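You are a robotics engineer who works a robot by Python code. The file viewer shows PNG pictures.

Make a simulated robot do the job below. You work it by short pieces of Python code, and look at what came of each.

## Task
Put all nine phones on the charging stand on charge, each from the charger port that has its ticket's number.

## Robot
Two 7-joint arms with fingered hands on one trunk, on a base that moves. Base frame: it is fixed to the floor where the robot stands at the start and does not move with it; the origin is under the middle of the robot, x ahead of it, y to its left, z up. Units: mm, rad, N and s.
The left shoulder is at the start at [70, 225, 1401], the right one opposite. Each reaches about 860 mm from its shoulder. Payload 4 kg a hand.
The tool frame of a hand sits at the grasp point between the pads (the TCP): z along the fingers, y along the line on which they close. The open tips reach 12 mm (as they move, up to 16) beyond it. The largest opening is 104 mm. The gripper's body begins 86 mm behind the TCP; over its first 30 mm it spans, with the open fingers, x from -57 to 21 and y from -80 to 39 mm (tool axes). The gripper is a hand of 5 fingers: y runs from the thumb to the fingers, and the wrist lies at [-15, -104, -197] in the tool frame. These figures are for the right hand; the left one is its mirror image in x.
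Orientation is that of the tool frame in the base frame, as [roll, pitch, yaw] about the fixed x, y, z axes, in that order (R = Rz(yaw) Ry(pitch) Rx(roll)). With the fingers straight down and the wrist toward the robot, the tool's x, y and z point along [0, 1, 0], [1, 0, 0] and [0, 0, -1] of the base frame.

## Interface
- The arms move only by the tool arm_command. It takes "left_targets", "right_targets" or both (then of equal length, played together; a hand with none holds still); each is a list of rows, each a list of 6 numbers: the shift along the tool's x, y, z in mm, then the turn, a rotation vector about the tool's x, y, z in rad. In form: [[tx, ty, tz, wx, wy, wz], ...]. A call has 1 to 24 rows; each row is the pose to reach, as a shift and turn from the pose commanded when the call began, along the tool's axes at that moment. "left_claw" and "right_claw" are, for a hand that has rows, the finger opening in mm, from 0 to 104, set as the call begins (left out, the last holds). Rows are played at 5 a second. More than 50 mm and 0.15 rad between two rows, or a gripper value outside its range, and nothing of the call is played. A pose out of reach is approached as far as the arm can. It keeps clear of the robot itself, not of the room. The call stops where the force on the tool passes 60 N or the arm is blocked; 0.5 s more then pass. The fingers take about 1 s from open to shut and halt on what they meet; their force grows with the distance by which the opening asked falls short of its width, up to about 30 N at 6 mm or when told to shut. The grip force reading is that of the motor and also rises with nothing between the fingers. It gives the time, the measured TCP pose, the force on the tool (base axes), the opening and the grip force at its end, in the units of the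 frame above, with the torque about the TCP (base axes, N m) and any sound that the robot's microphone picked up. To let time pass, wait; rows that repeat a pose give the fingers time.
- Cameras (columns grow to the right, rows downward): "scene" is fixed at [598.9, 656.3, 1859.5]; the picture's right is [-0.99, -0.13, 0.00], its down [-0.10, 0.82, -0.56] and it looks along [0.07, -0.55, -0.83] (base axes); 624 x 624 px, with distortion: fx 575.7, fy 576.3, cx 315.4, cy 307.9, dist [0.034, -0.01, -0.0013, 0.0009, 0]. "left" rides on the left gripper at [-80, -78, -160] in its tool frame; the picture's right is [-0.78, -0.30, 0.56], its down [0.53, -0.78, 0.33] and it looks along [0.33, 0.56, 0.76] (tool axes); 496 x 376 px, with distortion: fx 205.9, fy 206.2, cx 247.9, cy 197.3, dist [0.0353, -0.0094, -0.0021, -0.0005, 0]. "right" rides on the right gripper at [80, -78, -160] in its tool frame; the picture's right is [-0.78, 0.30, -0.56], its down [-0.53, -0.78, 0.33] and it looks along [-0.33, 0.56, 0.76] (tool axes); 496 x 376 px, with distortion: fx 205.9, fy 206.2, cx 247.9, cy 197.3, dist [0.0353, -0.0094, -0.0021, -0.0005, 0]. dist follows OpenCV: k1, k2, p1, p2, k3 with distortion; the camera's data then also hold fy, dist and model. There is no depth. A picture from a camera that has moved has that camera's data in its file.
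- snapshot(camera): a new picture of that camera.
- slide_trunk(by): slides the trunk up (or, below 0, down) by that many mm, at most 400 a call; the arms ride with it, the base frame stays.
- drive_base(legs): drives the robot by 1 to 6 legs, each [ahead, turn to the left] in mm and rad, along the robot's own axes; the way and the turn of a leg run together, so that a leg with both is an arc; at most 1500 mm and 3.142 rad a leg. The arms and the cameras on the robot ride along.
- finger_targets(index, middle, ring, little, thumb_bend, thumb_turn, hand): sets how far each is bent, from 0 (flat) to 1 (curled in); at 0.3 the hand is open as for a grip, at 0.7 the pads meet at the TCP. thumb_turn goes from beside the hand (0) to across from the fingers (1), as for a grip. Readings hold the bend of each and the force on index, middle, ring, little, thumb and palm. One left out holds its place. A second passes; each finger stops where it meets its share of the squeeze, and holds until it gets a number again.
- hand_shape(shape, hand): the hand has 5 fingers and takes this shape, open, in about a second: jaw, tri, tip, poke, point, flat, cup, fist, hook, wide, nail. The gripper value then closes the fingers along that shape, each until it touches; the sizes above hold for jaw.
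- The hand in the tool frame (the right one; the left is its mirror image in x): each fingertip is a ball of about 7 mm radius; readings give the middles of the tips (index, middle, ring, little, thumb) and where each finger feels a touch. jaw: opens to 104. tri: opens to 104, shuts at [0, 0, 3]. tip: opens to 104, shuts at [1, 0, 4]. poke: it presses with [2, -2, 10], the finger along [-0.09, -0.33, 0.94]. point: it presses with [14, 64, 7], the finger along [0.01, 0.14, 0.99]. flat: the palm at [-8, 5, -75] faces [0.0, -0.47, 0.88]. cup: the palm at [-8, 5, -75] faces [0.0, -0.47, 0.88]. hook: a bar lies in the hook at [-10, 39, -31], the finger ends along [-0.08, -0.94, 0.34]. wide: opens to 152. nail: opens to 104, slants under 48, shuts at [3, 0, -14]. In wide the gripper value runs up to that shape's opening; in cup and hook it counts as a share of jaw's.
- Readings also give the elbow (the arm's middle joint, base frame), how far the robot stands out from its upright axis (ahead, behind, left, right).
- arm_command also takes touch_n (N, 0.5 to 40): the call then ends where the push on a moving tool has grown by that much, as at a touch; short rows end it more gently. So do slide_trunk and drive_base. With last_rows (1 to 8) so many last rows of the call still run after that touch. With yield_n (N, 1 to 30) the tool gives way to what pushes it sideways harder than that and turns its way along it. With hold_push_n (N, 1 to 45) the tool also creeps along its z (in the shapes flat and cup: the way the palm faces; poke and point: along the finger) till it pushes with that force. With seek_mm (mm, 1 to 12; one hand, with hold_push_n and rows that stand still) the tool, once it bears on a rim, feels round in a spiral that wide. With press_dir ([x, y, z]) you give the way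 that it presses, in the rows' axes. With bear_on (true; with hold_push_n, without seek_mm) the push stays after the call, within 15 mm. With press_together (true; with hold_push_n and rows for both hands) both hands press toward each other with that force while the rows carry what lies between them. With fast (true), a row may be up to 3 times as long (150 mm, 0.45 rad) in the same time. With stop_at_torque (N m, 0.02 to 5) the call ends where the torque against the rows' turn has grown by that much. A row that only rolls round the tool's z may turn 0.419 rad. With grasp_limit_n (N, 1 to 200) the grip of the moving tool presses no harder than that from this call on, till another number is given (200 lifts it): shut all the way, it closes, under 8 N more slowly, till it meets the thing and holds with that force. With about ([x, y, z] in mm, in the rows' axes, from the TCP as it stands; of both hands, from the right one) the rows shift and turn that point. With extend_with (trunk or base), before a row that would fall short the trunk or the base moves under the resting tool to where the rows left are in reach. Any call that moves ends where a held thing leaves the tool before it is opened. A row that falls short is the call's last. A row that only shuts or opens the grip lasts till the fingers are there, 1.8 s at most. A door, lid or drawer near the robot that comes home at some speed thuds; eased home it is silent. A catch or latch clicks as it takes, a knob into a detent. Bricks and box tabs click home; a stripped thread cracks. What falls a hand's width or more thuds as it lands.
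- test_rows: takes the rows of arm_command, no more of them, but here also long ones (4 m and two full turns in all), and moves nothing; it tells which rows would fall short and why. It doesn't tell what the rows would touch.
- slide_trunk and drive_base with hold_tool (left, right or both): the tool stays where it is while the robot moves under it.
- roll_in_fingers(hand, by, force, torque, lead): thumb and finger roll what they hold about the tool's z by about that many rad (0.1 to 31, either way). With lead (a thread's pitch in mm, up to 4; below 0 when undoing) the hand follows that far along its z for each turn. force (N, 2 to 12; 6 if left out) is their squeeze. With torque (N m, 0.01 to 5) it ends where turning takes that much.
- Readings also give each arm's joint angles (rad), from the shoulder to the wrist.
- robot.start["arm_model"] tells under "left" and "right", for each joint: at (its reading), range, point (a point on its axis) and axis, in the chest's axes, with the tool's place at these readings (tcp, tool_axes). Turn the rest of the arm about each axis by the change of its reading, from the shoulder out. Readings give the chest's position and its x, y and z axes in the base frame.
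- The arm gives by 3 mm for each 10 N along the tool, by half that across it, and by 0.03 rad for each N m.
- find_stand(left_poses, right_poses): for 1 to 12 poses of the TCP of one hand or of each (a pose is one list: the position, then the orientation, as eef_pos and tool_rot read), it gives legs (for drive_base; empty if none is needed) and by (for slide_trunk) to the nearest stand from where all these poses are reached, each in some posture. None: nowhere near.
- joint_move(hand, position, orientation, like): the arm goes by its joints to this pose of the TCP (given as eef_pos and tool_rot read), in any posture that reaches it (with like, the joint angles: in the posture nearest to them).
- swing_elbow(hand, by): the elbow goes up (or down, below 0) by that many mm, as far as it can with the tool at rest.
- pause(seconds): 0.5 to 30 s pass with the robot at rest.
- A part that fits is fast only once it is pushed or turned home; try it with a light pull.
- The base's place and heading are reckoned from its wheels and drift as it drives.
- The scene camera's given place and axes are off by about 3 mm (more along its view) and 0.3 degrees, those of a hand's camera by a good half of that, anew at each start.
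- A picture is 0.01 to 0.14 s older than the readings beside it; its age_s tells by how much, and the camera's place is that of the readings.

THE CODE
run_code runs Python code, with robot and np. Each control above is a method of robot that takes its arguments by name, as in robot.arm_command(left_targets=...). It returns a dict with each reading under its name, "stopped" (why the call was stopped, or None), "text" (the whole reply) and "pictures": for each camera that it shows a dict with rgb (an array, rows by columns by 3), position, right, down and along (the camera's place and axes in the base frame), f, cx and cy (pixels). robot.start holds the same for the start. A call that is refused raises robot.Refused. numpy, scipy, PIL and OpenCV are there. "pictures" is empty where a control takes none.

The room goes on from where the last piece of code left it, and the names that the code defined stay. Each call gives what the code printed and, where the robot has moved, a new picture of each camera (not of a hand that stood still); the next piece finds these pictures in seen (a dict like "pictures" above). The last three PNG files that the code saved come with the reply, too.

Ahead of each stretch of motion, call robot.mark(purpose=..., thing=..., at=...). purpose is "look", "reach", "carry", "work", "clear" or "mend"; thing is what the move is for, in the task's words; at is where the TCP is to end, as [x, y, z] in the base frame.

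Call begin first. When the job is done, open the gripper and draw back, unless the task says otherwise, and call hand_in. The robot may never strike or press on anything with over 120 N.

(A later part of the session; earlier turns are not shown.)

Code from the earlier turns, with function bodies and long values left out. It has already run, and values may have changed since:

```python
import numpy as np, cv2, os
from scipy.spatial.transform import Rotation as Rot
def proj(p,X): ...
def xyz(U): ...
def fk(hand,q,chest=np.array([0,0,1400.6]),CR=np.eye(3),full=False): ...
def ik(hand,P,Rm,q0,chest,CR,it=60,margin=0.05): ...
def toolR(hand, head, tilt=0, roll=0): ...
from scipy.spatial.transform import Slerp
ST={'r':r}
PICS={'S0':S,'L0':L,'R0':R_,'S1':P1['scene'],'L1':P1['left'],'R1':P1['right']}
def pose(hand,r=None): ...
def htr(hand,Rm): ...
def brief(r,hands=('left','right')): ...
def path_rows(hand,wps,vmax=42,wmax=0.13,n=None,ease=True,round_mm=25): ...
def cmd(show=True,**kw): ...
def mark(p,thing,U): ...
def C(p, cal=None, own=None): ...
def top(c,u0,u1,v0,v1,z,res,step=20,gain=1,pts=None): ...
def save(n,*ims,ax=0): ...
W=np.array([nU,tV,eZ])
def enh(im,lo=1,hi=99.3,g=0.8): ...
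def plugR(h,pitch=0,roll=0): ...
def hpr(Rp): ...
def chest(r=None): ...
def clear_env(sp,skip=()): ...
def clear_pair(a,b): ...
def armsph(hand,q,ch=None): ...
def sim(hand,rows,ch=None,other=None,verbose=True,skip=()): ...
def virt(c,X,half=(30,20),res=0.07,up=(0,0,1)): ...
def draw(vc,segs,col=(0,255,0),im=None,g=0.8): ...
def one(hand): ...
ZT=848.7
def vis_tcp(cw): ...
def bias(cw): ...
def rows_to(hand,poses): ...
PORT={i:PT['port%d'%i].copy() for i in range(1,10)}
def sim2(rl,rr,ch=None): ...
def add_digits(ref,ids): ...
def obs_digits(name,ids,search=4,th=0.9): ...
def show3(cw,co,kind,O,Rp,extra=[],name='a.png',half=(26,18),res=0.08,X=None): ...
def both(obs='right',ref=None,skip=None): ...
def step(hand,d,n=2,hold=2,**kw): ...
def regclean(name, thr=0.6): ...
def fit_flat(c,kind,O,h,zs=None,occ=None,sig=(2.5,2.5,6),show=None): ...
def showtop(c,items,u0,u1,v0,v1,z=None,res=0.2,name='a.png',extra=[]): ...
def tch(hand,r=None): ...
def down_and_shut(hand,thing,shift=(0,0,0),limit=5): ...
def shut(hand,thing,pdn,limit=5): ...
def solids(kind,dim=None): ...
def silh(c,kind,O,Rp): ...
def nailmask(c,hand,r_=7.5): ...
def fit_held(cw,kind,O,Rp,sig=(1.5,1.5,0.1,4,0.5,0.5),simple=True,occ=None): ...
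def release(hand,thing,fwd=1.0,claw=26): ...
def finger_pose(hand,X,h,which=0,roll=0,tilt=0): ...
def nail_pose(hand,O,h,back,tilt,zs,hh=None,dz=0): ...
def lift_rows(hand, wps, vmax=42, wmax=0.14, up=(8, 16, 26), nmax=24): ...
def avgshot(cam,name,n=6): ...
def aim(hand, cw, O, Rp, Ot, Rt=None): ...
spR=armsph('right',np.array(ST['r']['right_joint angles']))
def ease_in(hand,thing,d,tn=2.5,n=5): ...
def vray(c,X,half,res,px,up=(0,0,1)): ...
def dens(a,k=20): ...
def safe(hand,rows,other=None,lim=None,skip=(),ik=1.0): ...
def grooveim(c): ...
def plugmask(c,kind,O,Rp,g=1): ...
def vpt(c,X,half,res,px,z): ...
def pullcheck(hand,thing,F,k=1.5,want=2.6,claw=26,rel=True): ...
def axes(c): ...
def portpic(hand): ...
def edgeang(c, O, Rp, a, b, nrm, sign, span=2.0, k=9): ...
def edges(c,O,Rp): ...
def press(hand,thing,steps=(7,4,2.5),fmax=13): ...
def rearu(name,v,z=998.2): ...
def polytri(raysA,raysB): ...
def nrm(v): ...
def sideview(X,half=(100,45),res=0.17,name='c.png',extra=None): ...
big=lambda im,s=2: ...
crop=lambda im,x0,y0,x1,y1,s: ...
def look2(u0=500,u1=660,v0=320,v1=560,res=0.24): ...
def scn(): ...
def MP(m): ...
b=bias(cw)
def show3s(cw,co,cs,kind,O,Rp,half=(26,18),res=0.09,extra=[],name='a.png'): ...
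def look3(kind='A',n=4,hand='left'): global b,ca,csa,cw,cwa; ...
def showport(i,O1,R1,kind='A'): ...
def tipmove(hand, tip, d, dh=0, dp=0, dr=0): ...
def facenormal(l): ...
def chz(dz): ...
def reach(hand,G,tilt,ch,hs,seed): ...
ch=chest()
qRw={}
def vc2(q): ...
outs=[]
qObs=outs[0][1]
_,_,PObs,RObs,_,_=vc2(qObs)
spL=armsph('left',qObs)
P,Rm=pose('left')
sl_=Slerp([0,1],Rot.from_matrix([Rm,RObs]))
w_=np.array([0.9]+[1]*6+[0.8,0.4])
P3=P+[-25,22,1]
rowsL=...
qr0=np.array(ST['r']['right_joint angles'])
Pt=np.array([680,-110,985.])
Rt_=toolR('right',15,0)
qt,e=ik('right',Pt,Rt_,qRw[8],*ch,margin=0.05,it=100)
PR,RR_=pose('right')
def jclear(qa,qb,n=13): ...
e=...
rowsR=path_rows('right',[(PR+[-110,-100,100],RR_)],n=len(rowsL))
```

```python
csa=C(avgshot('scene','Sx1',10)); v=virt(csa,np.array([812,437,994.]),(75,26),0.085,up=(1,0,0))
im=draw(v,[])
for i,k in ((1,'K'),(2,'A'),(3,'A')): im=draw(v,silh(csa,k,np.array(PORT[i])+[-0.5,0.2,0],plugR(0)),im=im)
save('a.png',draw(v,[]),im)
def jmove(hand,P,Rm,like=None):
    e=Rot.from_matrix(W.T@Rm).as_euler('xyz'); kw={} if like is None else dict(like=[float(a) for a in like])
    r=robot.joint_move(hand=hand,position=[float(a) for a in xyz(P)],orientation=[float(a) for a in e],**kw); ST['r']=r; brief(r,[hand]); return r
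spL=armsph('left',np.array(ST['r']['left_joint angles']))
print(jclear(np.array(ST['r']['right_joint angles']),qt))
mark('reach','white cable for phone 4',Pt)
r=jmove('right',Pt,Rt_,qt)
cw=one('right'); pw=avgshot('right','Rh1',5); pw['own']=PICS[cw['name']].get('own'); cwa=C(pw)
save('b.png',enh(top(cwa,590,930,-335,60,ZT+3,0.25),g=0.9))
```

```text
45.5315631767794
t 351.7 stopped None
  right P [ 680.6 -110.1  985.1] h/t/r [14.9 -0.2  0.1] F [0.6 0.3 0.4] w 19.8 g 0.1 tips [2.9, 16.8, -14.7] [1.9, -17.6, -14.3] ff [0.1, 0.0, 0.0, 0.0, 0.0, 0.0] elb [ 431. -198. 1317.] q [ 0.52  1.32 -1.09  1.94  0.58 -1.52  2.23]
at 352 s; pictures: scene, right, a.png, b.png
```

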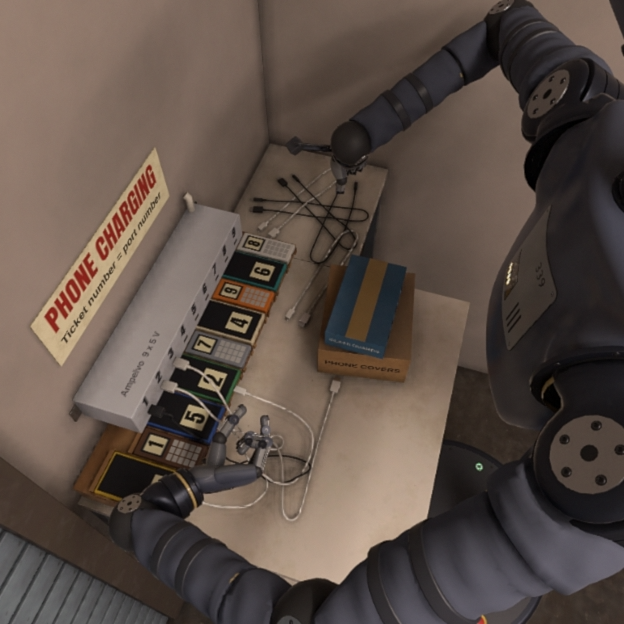

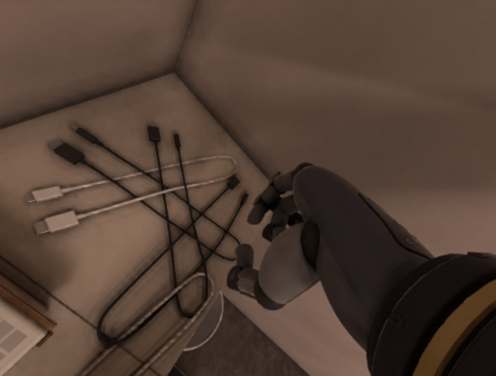

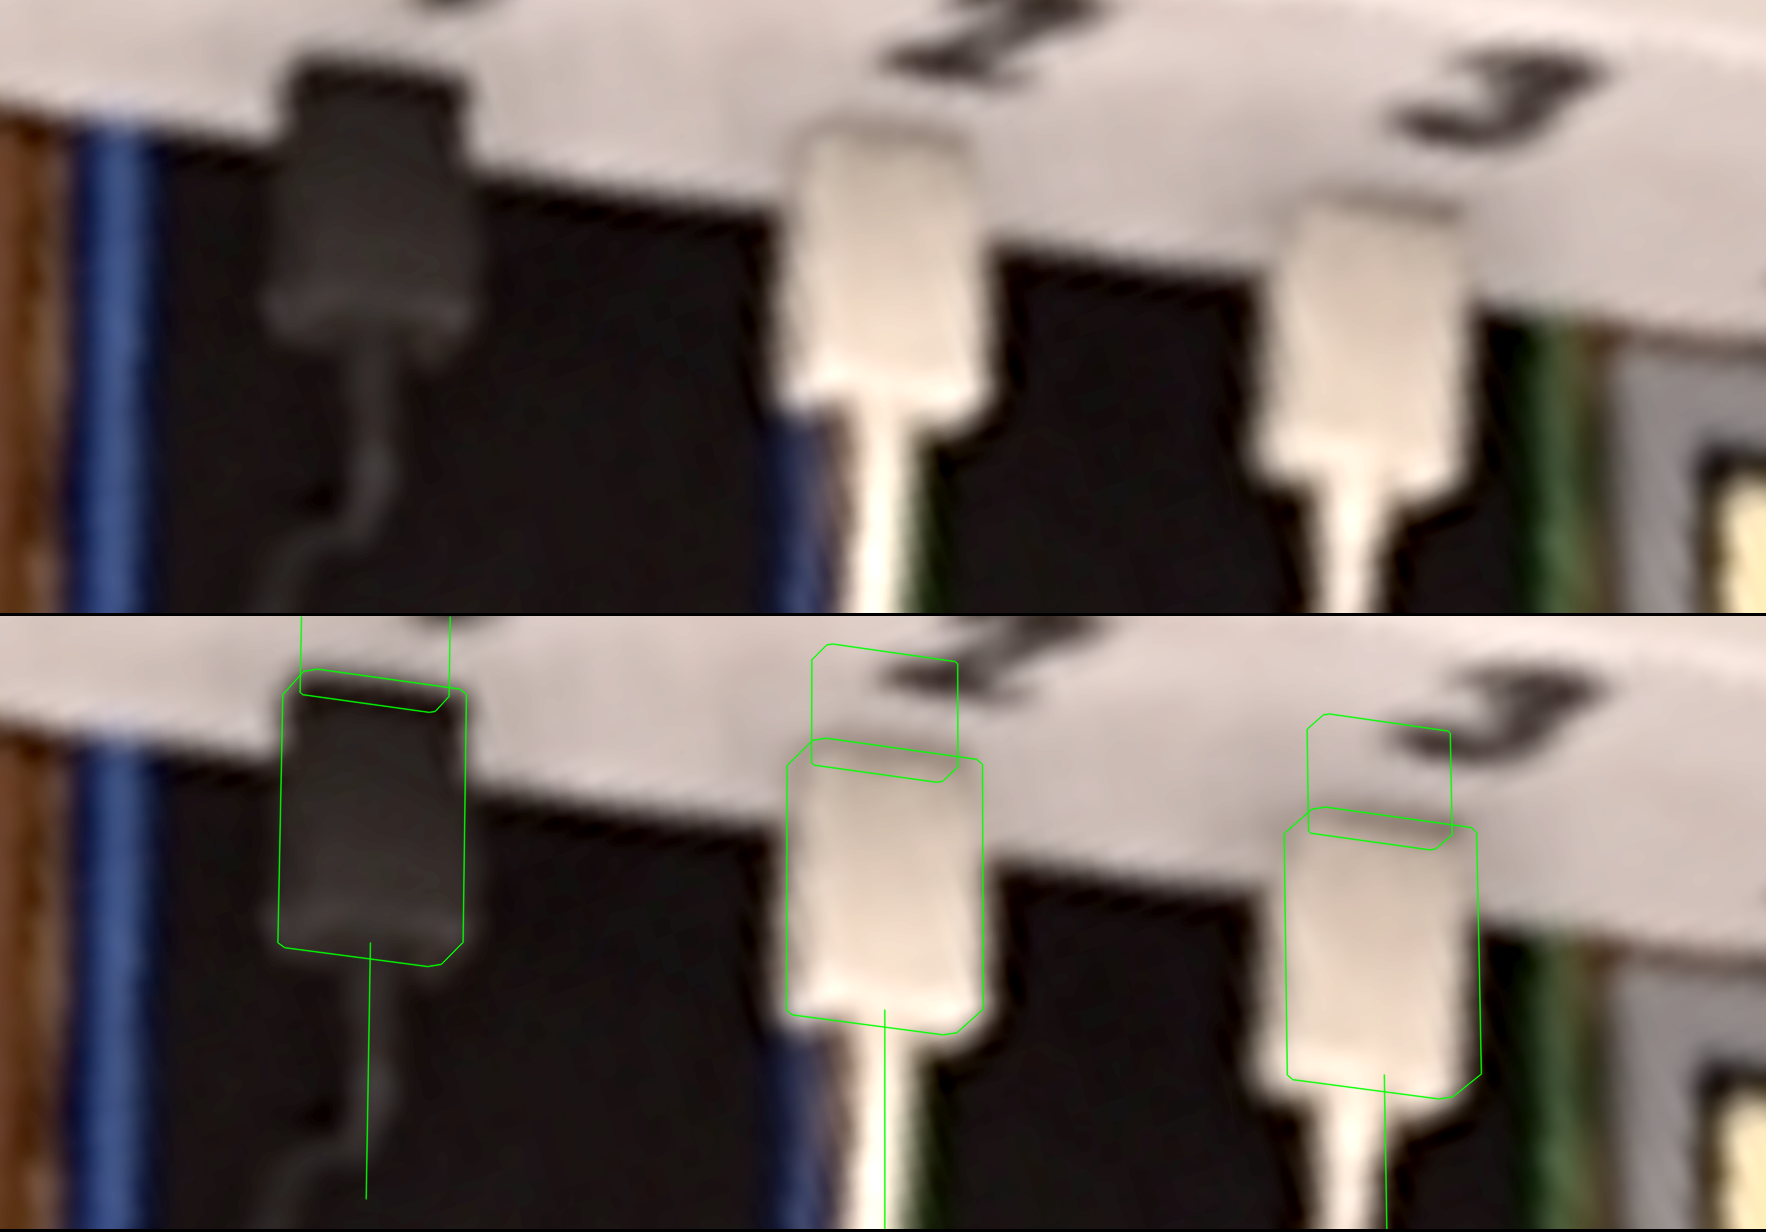

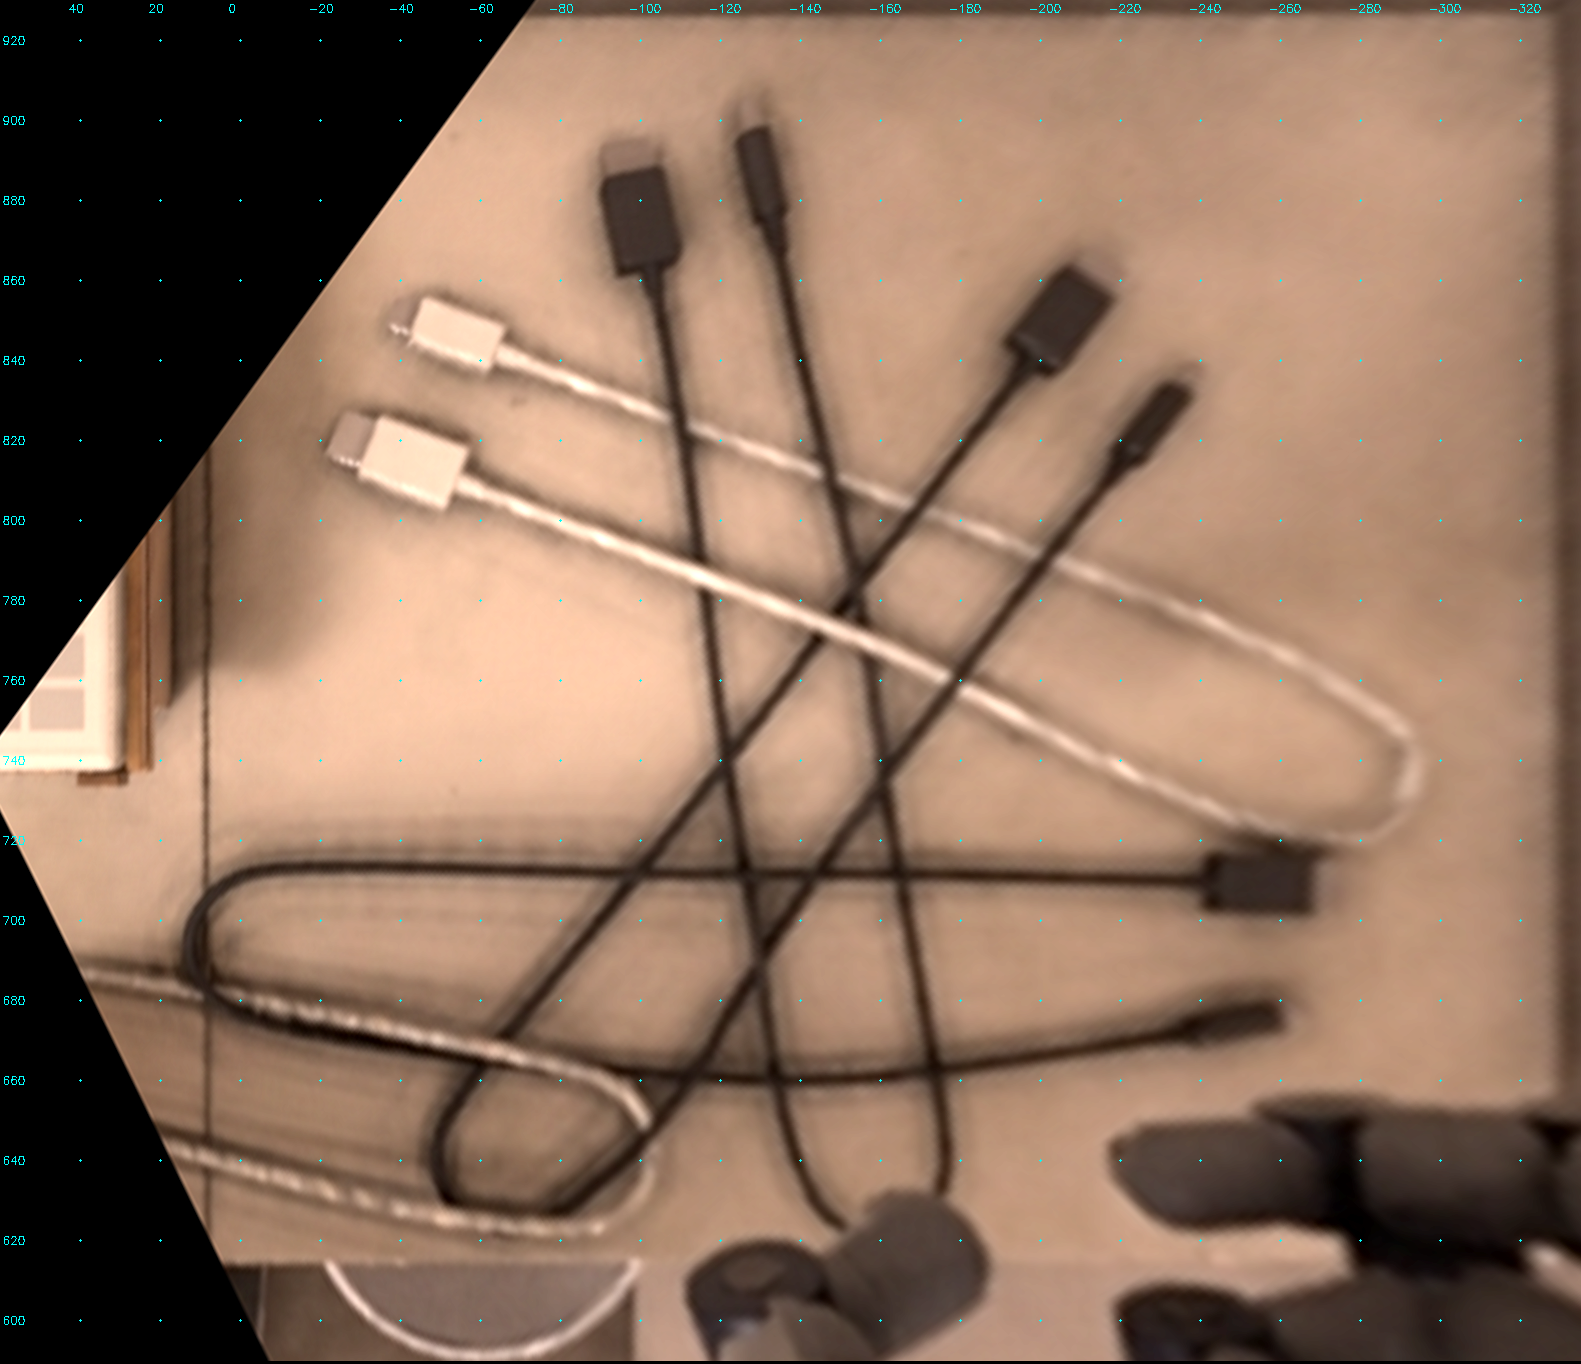

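```python
pw=avgshot('right','Rh1',25); pw['own']=PICS[cw['name']].get('own'); cwa=C(pw); print(cwa['position'].round(0))
ps=avgshot('scene','Sh1',25); csa=C(ps)
def dark(im,lo=0.5,hi=45):
    f=im.astype(float).mean(2); a,b_=np.percentile(f,lo),np.percentile(f,hi); g=(np.clip((f-a)/(b_-a),0,1)**0.55*255).astype(np.uint8); return np.dstack([g]*3)
save('a.png',dark(top(cwa,610,800,-200,30,ZT+5,0.15,step=0)))
```

```text
[ 740.  -16. 1147.]
at 352 s; pictures: a.png
```

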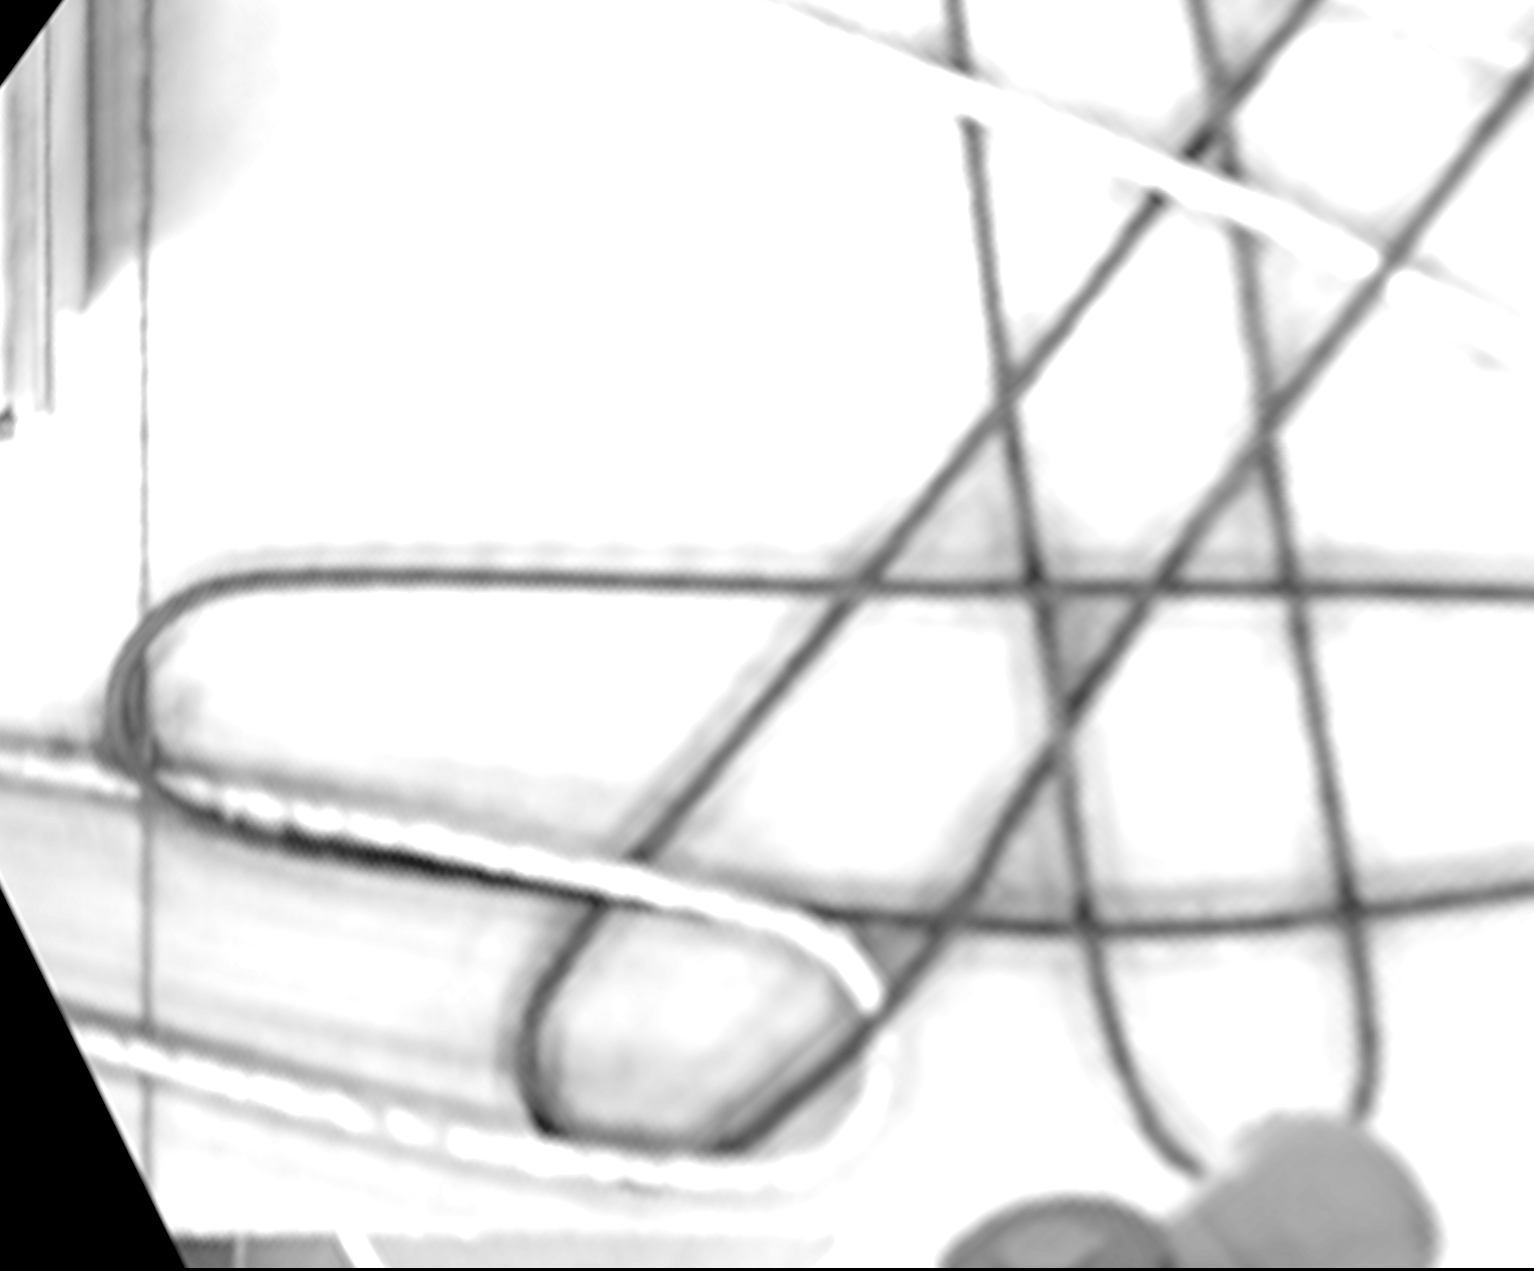

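```python
from scipy.interpolate import splprep, splev
from scipy.ndimage import gaussian_filter1d, map_coordinates
STR={'K2A':[(860,-103),(820,-111),(785,-115),(740,-122),(700,-128),(660,-134),(640,-138)],
'K2B':[(865,-135),(830,-143),(780,-155),(735,-161),(700,-167),(660,-174),(640,-177)],
'K3A':[(835,-194),(800,-167),(773,-146),(740,-122),(712,-99),(670,-66),(650,-52)],
'K3B':[(810,-217),(790,-203),(758,-179),(735,-161),(712,-143),(690,-130),(662,-114),(645,-101),(632,-86)],
'K4A':[(710,-235),(711,-200),(712,-150),(712,-100),(713,-50),(714,-15)],
'K4B':[(671,-230),(666,-200),(662,-174),(660,-135),(662,-100),(666,-60),(672,-20)],
'W5C':[(840,-72),(825,-108),(810,-148),(790,-200),(775,-238),(757,-278)],
'W5A':[(807,-62),(786,-113),(770,-152),(758,-180),(738,-222),(724,-258)],
'W4C':[(686,35),(680,0),(673,-35),(667,-62),(660,-90)]}
def centre(c,X,n,sgn,z=ZT+3):
    s=np.arange(-7,7.01,0.25); t=np.array([-n[1],n[0]]); g=c['rgb'].astype(float).mean(2); pr=0
    for k in (-3,-1.5,0,1.5,3):
        Q=np.c_[X[0]+s*n[0]+k*t[0],X[1]+s*n[1]+k*t[1],np.full(len(s),z)]; uv=proj(c,Q); pr=pr+map_coordinates(g,[uv[:,1],uv[:,0]],order=3)
    p=gaussian_filter1d(sgn*pr,3); i=np.argmax(p[6:-6])+6
    d=0.5*(p[i-1]-p[i+1])/(p[i-1]-2*p[i]+p[i+1]); return s[i]+d*0.25
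res_={}
for k,pts in STR.items():
    pts=np.array(pts,float); tck,u_=splprep(pts.T,s=0,k=2); L=np.linalg.norm(np.diff(pts,axis=0),axis=1).sum(); out=[]
    for s in np.linspace(0,1,int(L/6)):
        X=np.array(splev(s,tck)); d=np.array(splev(s,tck,der=1)); d/=np.linalg.norm(d); n=np.array([-d[1],d[0]])
        near=min(np.linalg.norm(dens(v,10)-X,axis=1).min() for kk,v in STR.items() if kk!=k)
        if near<7: continue
        sg=1 if k[0]=='W' else -1; a=centre(cwa,X,n,sg); b_=centre(csa,X,n,sg)
        pa=(X-cwa['position'][:2])@n/(cwa['position'][2]-ZT); pb=(X-csa['position'][:2])@n/(csa['position'][2]-ZT)
        out.append((X[0],X[1],a-b_,pa-pb,n[0],n[1]))
    res_[k]=np.array(out)
# offset between the cameras from the plug-side ends, which lie at about 3 mm
A=[];B=[]
for k in('K2A','K2B','K3A','K3B','K4A','K4B','W5C','W5A'):
    for o in res_[k][:3]: A.append(o[4:6]); B.append(o[2])
off=np.linalg.lstsq(np.array(A),np.array(B),rcond=None)[0]; print('offset',off)
for k,o in res_.items(): print(k,'par %.2f'%o[:,3].mean(),' '.join('(%d,%d):%.0f'%(a[0],a[1],3+(a[2]-a[4:6]@off)/a[3]) for a in o))
```

```text
offset [-1.69  0.39]
K2A par -0.56 (859,-103):1 (853,-104):3 (847,-105):3 (841,-107):4 (835,-108):3 (811,-112):2 (805,-112):2 (799,-113):1 (774,-116):1 (768,-117):0 (762,-118):0 (756,-119):0 (750,-120):-0 (725,-124):-0 (719,-125):0 (701,-127):4 (676,-131):3 (670,-132):2 (652,-135):-0 (646,-136):-0 (640,-138):-1
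K2B par -0.47 (864,-134):1 (858,-136):1 (852,-137):2 (846,-139):1 (840,-140):1 (834,-141):1 (828,-143):2 (822,-144):2 (798,-151):4 (792,-152):4 (756,-158):2 (749,-159):0 (725,-162):-1 (719,-163):-1 (701,-166):-1 (694,-167):-1 (688,-169):-1 (682,-170):-1 (676,-171):-2 (670,-172):-2 (652,-175):-1 (646,-176):-1 (640,-177):-1
K3A par -0.25 (834,-193):6 (829,-190):7 (824,-186):8 (819,-182):7 (814,-178):7 (810,-174):8 (795,-163):5 (765,-140):6 (759,-136):5 (754,-132):5 (749,-129):5 (729,-113):9 (724,-109):10 (720,-105):10 (700,-89):8 (695,-85):6 (690,-81):6 (685,-77):7 (680,-74):6 (675,-70):4 (655,-55):6 (650,-52):7
K3B par -0.14 (810,-217):8 (804,-213):8 (799,-209):9 (779,-194):11 (773,-191):12 (768,-187):13 (748,-171):12 (743,-167):14 (724,-152):8 (719,-148):10 (703,-137):2 (675,-122):6 (670,-118):6 (654,-108):7 (649,-104):6 (644,-100):1 (639,-95):13 (635,-91):-7 (632,-86):6
K4A par 0.35 (710,-235):18 (710,-228):19 (710,-222):14 (710,-216):-2 (710,-209):-2 (710,-203):-2 (711,-197):-4 (711,-191):-3 (711,-184):-2 (711,-178):-2 (711,-172):-1 (711,-153):1 (712,-134):0 (711,-115):5 (711,-109):5 (712,-84):4 (712,-77):3 (712,-71):3 (712,-65):3 (712,-58):4 (712,-52):3 (713,-46):2 (713,-40):3 (713,-33):3 (713,-27):3 (713,-21):3 (714,-15):2
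K4B par 0.42 (671,-230):0 (669,-223):-0 (668,-217):-0 (667,-211):0 (666,-205):-0 (665,-199):0 (664,-193):-0 (663,-187):0 (662,-180):1 (660,-162):3 (660,-156):3 (660,-149):3 (660,-143):3 (660,-125):1 (661,-100):-0
W5C par -0.27 (839,-72):-3 (837,-77):-2 (835,-83):-3 (832,-89):-4 (830,-94):-6 (828,-100):-4 (819,-123):-8 (816,-129):-8 (814,-135):-8 (806,-158):-8 (797,-181):-6 (795,-186):-8 (792,-192):-9 (786,-209):-6 (783,-215):-5 (781,-221):-4 (779,-227):-10 (777,-232):-9 (774,-238):-8 (772,-244):-8 (769,-249):-5 (767,-255):-4 (764,-261):-6 (762,-266):-9 (759,-272):-4 (757,-278):-5
W5A par -0.37 (807,-61):1 (804,-67):0 (802,-73):1 (799,-79):1 (797,-85):-0 (795,-90):-1 (792,-96):-1 (790,-102):0 (780,-125):2 (778,-131):4 (776,-137):5 (764,-166):3 (761,-171):-0 (753,-189):-3 (751,-194):-2 (748,-200):-2 (745,-205):-1 (742,-211):2 (740,-217):0 (737,-222):-4 (735,-228):-5 (732,-234):-2 (730,-240):-2 (728,-246):-1 (726,-252):-30 (724,-258):27
W4C par -0.55 (685,34):2 (684,28):-0 (683,22):2 (682,16):-50 (681,9):29 (680,3):-37 (679,-2):7 (678,-9):4
at 352 s; pictures: none, as the robot has not moved
```

```python
ch=chest()
def wire(c,segs,s=2,col=(0,255,0),im=None):
    im=np.ascontiguousarray(cv2.resize(enh(c['rgb'],g=0.6),None,fx=s,fy=s,interpolation=cv2.INTER_CUBIC)) if im is None else im
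    for a,b_ in segs:
        Q=np.linspace(a,b_,12); Q=Q[((Q-c['position'])@c['along'])>0.45*np.linalg.norm(Q-c['position'],axis=1)]
        if len(Q)>1: cv2.polylines(im,[np.round((proj(c,Q)+0.5)*s).astype(np.int32)],False,col,1,cv2.LINE_AA)
    return im
def ring(z,a,b_,cx=0):
    t=np.linspace(0,2*np.pi,25); Q=ch[0]+np.c_[cx+a*np.cos(t),b_*np.sin(t),np.full(25,z)]@ch[1].T; return list(zip(Q[:-1],Q[1:]))
segs=sum([ring(z,130,150) for z in (0,-100,-200,-300,-400)],[])
p=dict(PICS['Rx1']); p['own']=PICS['R50']['own']; c1=C(p)
c2=C(PICS['L149'])
save('a.png',wire(csa,segs)[300:,600:],wire(c1,segs),ax=1)
```

```text
at 352 s; pictures: a.png
```

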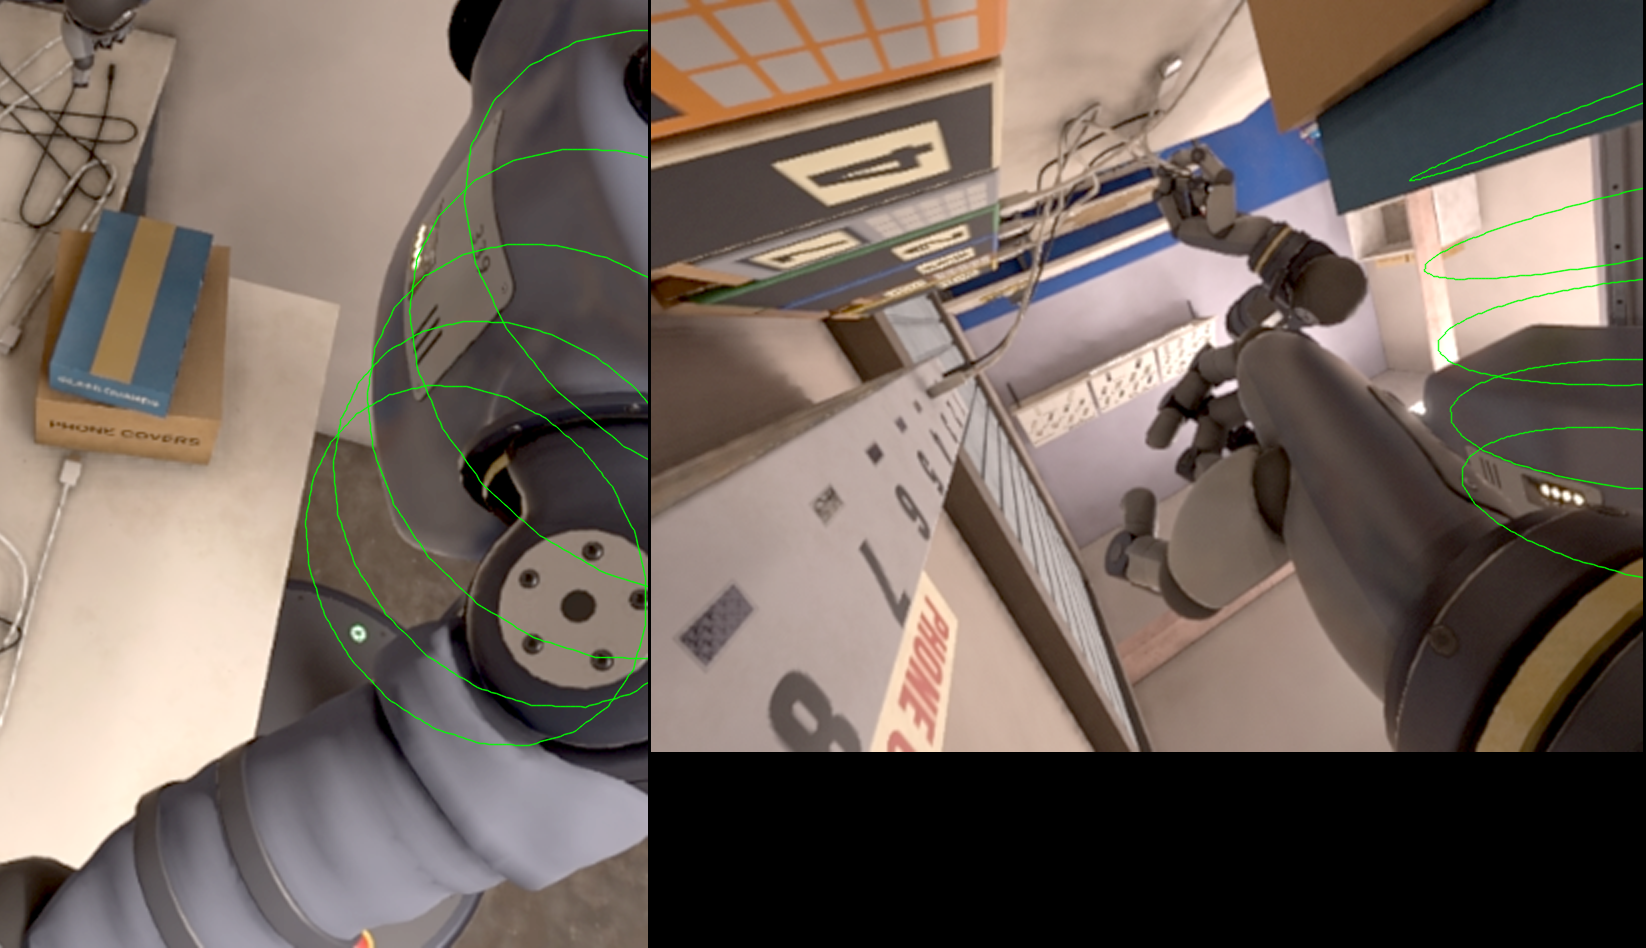

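```python
Xap=np.array([621.5,-160,ZT+1.75])
Pg,Rg=nail_pose('right',Xap,100,0,0,ZT); print(Pg)
mark('reach','bend of the black cable woven into the heap',Pg)
rows=path_rows('right',[(Pg+[8,6,70],toolR('right',88,0)),(Pg+[0,0,32],Rg)])
r=cmd(right_targets=safe('right',rows,spL),right_claw=16.)
def rlook(n=4):
    global cw,cwa,b
    cw=one('right'); pw=avgshot('right','Rw',n); pw['own']=PICS[cw['name']].get('own'); cwa=C(pw); b=bias(cw); print('bias',b.round(1))
rlook()
save('a.png',enh(top(cwa,590,780,-240,-20,ZT+2,0.18,step=10),g=0.7))
```

```text
[ 622.95 -160.76  842.8 ]
right 13 rows; q [ 0.16  1.48 -1.28  1.56 -1.35 -0.2   2.85] {'table2': (30.8, 12), 'ikerr': (-0.2, 11)}
t 354.7 stopped None
  right P [ 621.4 -160.7  873.7] h/t/r [99.8 -0.1 -0.2] F [-0.6  0.3 -0.1] w 16.2 g 0.0 tips [3.0, 15.2, -13.3] [2.3, -16.4, -15.3] ff [0.0, 0.1, 0.0, 0.1, 0.0, 0.0] elb [ 386. -214. 1349.] q [ 0.13  1.48 -1.25  1.56 -1.33 -0.2   2.83]
  >> right joints allow a turn about the tool's z of: [0.0, 0.0]
bias [-0.5  0.3  0.2]
at 355 s; pictures: scene, right, a.png
```

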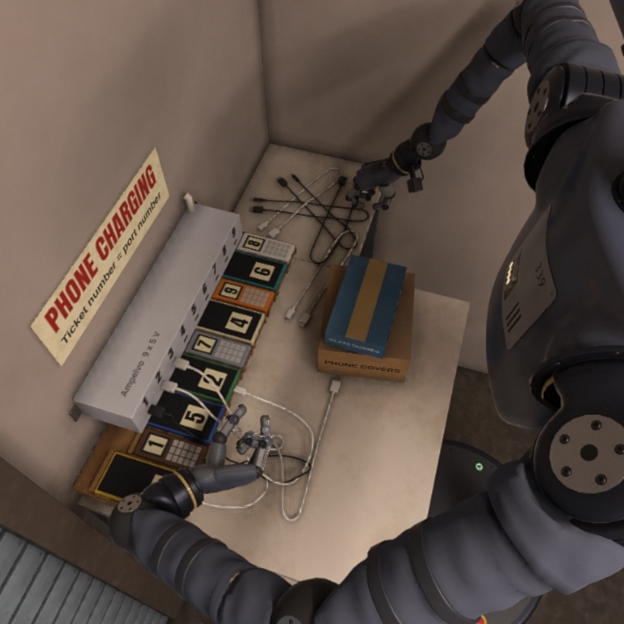

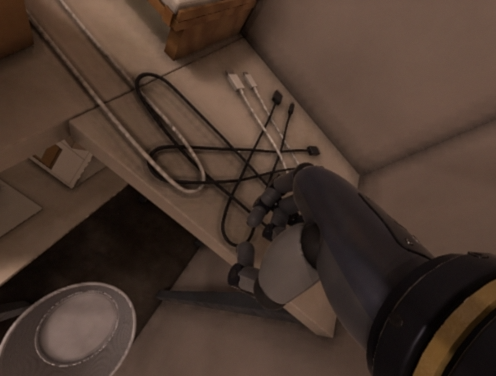

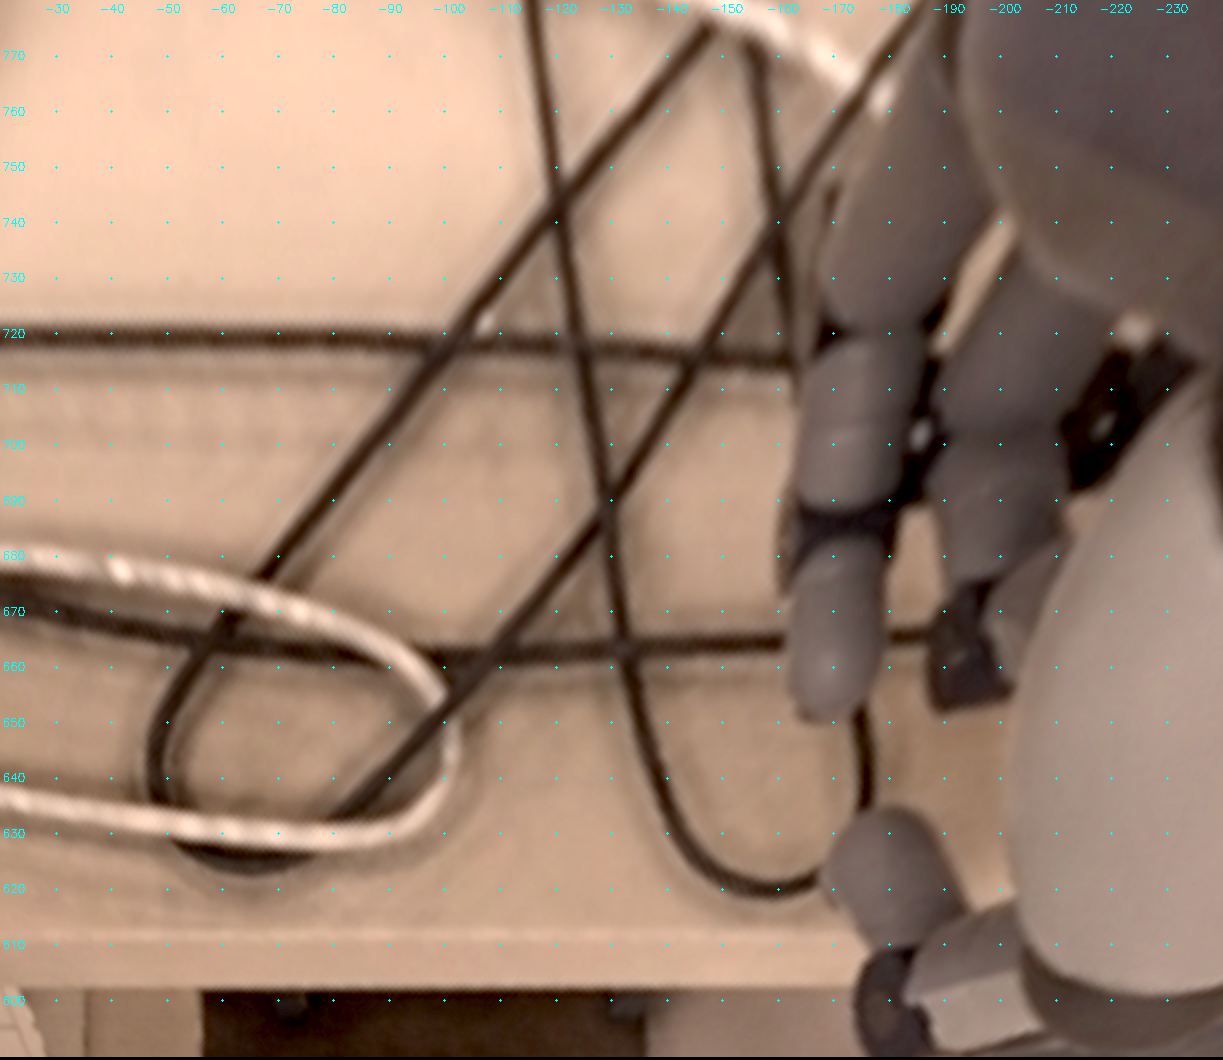

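```python
def simpath(hand,wps,q=None,ch=None,n=6,other=None,P0=None,skip=()):
    ch=ch or chest(); q=np.array(ST['r'][hand+'_joint angles']) if q is None else q; Pp,Rp_=fk(hand,q,*ch)
    for P,Rm in wps:
        P=np.array(P,float); sl=Slerp([0,1],Rot.from_matrix([Rp_,Rm])); worst={}; em=0; dq=0
        for s in np.linspace(0,1,n+1)[1:]:
            q1,e=ik(hand,Pp+(P-Pp)*s,sl(s).as_matrix(),q,*ch,margin=0.0); dq=max(dq,np.abs(q1-q).max()); q=q1; em=max(em,e); sp=armsph(hand,q,ch); d=clear_env(sp,skip)
            if other is not None: d['other']=clear_pair(sp,other)
            for k,v in d.items(): worst[k]=min(worst.get(k,1e9),v)
        print(P.round(0),htr(hand,Rm).round(0),q.round(2),'err %.1f dq %.2f'%(em,dq),{k:int(v) for k,v in worst.items() if v<35}); Pp,Rp_=P,Rm
    return q
TR=lambda h,t=0,r_=0:toolR('right',h,t,r_)
wps=[((622,-158,845),TR(97)),((560,-168,880),TR(100)),((450,-175,1000),TR(100)),((470,-140,1120),TR(110)),((600,20,1150),TR(150)),((660,250,1130),TR(188)),((675,150,1020),TR(188)),((690,70,905),TR(188))]
q=simpath('right',wps,other=spL)
print('then to the barrel'); simpath('right',[((690,150,1010),TR(150)),((660,310,950),TR(100)),((660,310,845),TR(97))],q=q,other=spL)
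```

```text
[ 622. -158.  845.] [97. -0.  0.] [ 0.13  1.39 -1.26  1.48 -1.22 -0.22  2.74] err 0.3 dq 0.03 {'table2': 1}
[ 560. -168.  880.] [100.  -0.   0.] [ 0.02  1.56 -1.32  1.65 -1.43 -0.39  2.94] err 0.2 dq 0.04 {'table2': 6}
[ 450. -175. 1000.] [100.  -0.   0.] [ 0.16  1.97 -1.75  2.03 -1.57 -0.65  3.  ] err 5.0 dq 0.33 {}
[ 470. -140. 1120.] [110.  -0.   0.] [-0.47  2.37 -1.42  2.33 -1.57 -1.03  3.  ] err 29.0 dq 0.13 {}
[ 600.   20. 1150.] [150.  -0.   0.] [-0.45  2.57 -0.68  2.42 -1.63 -0.55  3.  ] err 42.0 dq 0.20 {}
[ 660.  250. 1130.] [-172.   -0.    0.] [-1.15  2.3   0.8   2.05 -0.93  0.54  2.22] err 47.6 dq 0.78 {}
[ 675.  150. 1020.] [-172.   -0.    0.] [-1.15  2.44  0.26  1.84  0.13  0.42  0.96] err 0.3 dq 0.38 {}
[690.  70. 905.] [-172.   -0.    0.] [-1.15  2.48 -0.04  1.77  0.74  0.47  0.24] err 93.4 dq 0.42 {}
then to the barrel
[ 690.  150. 1010.] [150.  -0.   0.] [-1.13  2.48  0.14  2.01  2.04  0.28 -0.39] err 0.3 dq 0.66 {}
[660. 310. 950.] [100.  -0.   0.] [-1.15  2.57  0.22  2.25  2.86  0.69 -0.41] err 163.1 dq 0.47 {}
[660. 310. 845.] [97. -0.  0.] [-1.15  2.57  0.16  2.22  2.86  0.63 -0.36] err 235.0 dq 0.02 {}
at 355 s; pictures: none, as the robot has not moved
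```

```python
for name,Rs in {'roll+':[TR(97,0,2),TR(100,0,15),TR(105,0,30),TR(115,0,30),TR(150,0,15),TR(188),TR(188),TR(188)],
                'tilt-':[TR(97,0,2),TR(100,-12,5),TR(105,-25,10),TR(115,-25,10),TR(150,-10,5),TR(188),TR(188),TR(188)],
                'tilt+':[TR(97,0,2),TR(100,12,5),TR(105,25,10),TR(115,25,10),TR(150,10,5),TR(188),TR(188),TR(188)]}.items():
    print(name); simpath('right',[(w[0],R_) for w,R_ in zip(wps,Rs)],other=spL,n=10)
```

```text
roll+
[ 622. -158.  845.] [97.  0.  2.] [ 0.18  1.4  -1.29  1.49 -1.1  -0.18  2.63] err 0.2 dq 0.02 {'table2': 0}
[ 560. -168.  880.] [100.  -0.  15.] [ 0.83  1.56 -1.96  1.66  0.56 -0.09  0.98] err 0.3 dq 0.33 {'table2': 3}
[ 450. -175. 1000.] [105.  -0.  30.] [ 0.64  1.98 -1.68  2.05  1.42 -0.43 -0.  ] err 0.3 dq 0.31 {}
[ 470. -140. 1120.] [115.   0.  30.] [ 0.7   2.24 -1.37  2.28  1.69 -0.73 -0.27] err 0.0 dq 0.03 {}
[ 600.   20. 1150.] [150.  -0.  15.] [ 0.75  1.76 -0.95  2.32  1.68 -0.97 -0.36] err 0.0 dq 0.07 {}
[ 660.  250. 1130.] [-172.   -0.    0.] [ 0.88  0.9  -0.97  2.05  1.59 -1.24 -0.62] err 0.0 dq 0.09 {}
[ 675.  150. 1020.] [-172.   -0.    0.] [ 0.64  1.08 -0.97  1.84  1.69 -1.08 -1.1 ] err 0.0 dq 0.05 {}
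[690.  70. 905.] [-172.   -0.    0.] [ 0.49  1.01 -0.97  1.44  1.82 -1.03 -1.56] err 0.0 dq 0.05 {'stand': 21, 'brown': 28}
tilt-
[ 622. -158.  845.] [97.  0.  2.] [ 0.18  1.4  -1.29  1.49 -1.1  -0.18  2.63] err 0.2 dq 0.02 {'table2': 0}
[ 560. -168.  880.] [100. -12.   5.] [ 0.22  1.56 -1.47  1.78 -0.63 -0.45  2.03] err 0.3 dq 0.11 {'table2': 3}
[ 450. -175. 1000.] [105. -25.  10.] [ 0.11  1.95 -1.64  2.27 -0.76 -0.78  1.9 ] err 0.3 dq 0.06 {}
[ 470. -140. 1120.] [115. -25.  10.] [ 0.17  2.4  -1.56  2.51 -0.95 -0.51  2.  ] err 3.3 dq 0.05 {}
[ 600.   20. 1150.] [150. -10.   5.] [ 0.04  2.24 -0.69  2.43 -1.    0.12  2.25] err 9.0 dq 0.09 {}
[ 660.  250. 1130.] [-172.   -0.    0.] [-1.07  2.36  0.69  2.05 -0.78  0.47  2.1 ] err 0.1 dq 0.15 {}
[ 675.  150. 1020.] [-172.   -0.    0.] [-1.15  2.44  0.26  1.85  0.13  0.42  0.96] err 0.3 dq 0.25 {}
[690.  70. 905.] [-172.   -0.    0.] [-1.15  2.34  0.08  1.77  0.41  0.37  0.49] err 97.4 dq 0.40 {}
tilt+
[ 622. -158.  845.] [97.  0.  2.] [ 0.18  1.4  -1.29  1.49 -1.1  -0.18  2.63] err 0.2 dq 0.02 {'table2': 0}
[ 560. -168.  880.] [100.  12.   5.] [-0.9   1.02  0.27  1.5  -1.21  0.49  2.34] err 18.5 dq 0.58 {'table2': 3}
[ 450. -175. 1000.] [105.  25.  10.] [-1.15  0.71  0.92  1.69 -1.3   1.18  2.39] err 0.2 dq 0.10 {'wallR': -5}
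[ 470. -140. 1120.] [115.  25.  10.] [-1.15  0.73  1.22  1.94 -1.28  1.49  2.59] err 0.0 dq 0.04 {'wallR': -2}
[ 600.   20. 1150.] [150.  10.   5.] [-0.95  1.3   0.89  2.19 -1.32  1.19  2.61] err 0.0 dq 0.09 {}
[ 660.  250. 1130.] [-172.   -0.    0.] [-1.15  2.3   0.8   2.05 -0.93  0.54  2.22] err 0.1 dq 0.11 {}
[ 675.  150. 1020.] [-172.   -0.    0.] [-1.15  2.44  0.26  1.85  0.13  0.42  0.96] err 0.3 dq 0.25 {}
[690.  70. 905.] [-172.   -0.    0.] [-1.15  2.34  0.08  1.77  0.41  0.37  0.49] err 97.4 dq 0.40 {}
at 355 s; pictures: none, as the robot has not moved
```

```python
Xap=np.array([622.3,-158.5,ZT+1.75]); Rg=TR(97,0,2)
Pg=np.array([Xap[0],Xap[1],ZT+1.6])-Rg@np.array([2.0,-0.6,-7.2])+b
mark('reach','bend of the black cable woven into the heap',Pg)
r=cmd(right_targets=safe('right',path_rows('right',[(Pg+[0,0,2],Rg)],n=3),spL),touch_n=4)
pdn=down_and_shut('right','cord')
rlook(3)
save('a.png',enh(top(cwa,595,670,-205,-115,ZT+2,0.1,step=10),g=0.7))
```

```text
right 3 rows; q [ 0.17  1.4  -1.28  1.48 -1.13 -0.17  2.66] {'table2': (0.8, 2), 'ikerr': (-0.2, 2)}
t 356.2 stopped None
  right P [ 623.8 -159.7  845.9] h/t/r [97.5  0.2  1.8] F [1.1 0.4 0. ] w 16.2 g 0.2 tips [3.0, 15.2, -13.3] [2.3, -16.4, -15.3] ff [0.0, 0.0, 0.0, 0.0, 0.1, 0.0] elb [ 389. -208. 1325.] q [ 0.16  1.4  -1.26  1.48 -1.18 -0.16  2.69]
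  >> right joints allow a turn about the tool's z of: [0.0, 0.0]
 down [ 625.2 -161.3  843. ] Fz [0.29, -0.06, 1.27] ff [3.2, 0.0, 0.0, 0.1, 0.0, 0.0] touch {0: [5.7, 19.6, -7.0]} z [np.float64(849.4)]
bias [-0.1 -0.1 -0.5]
at 358 s; pictures: scene, right, a.png
```

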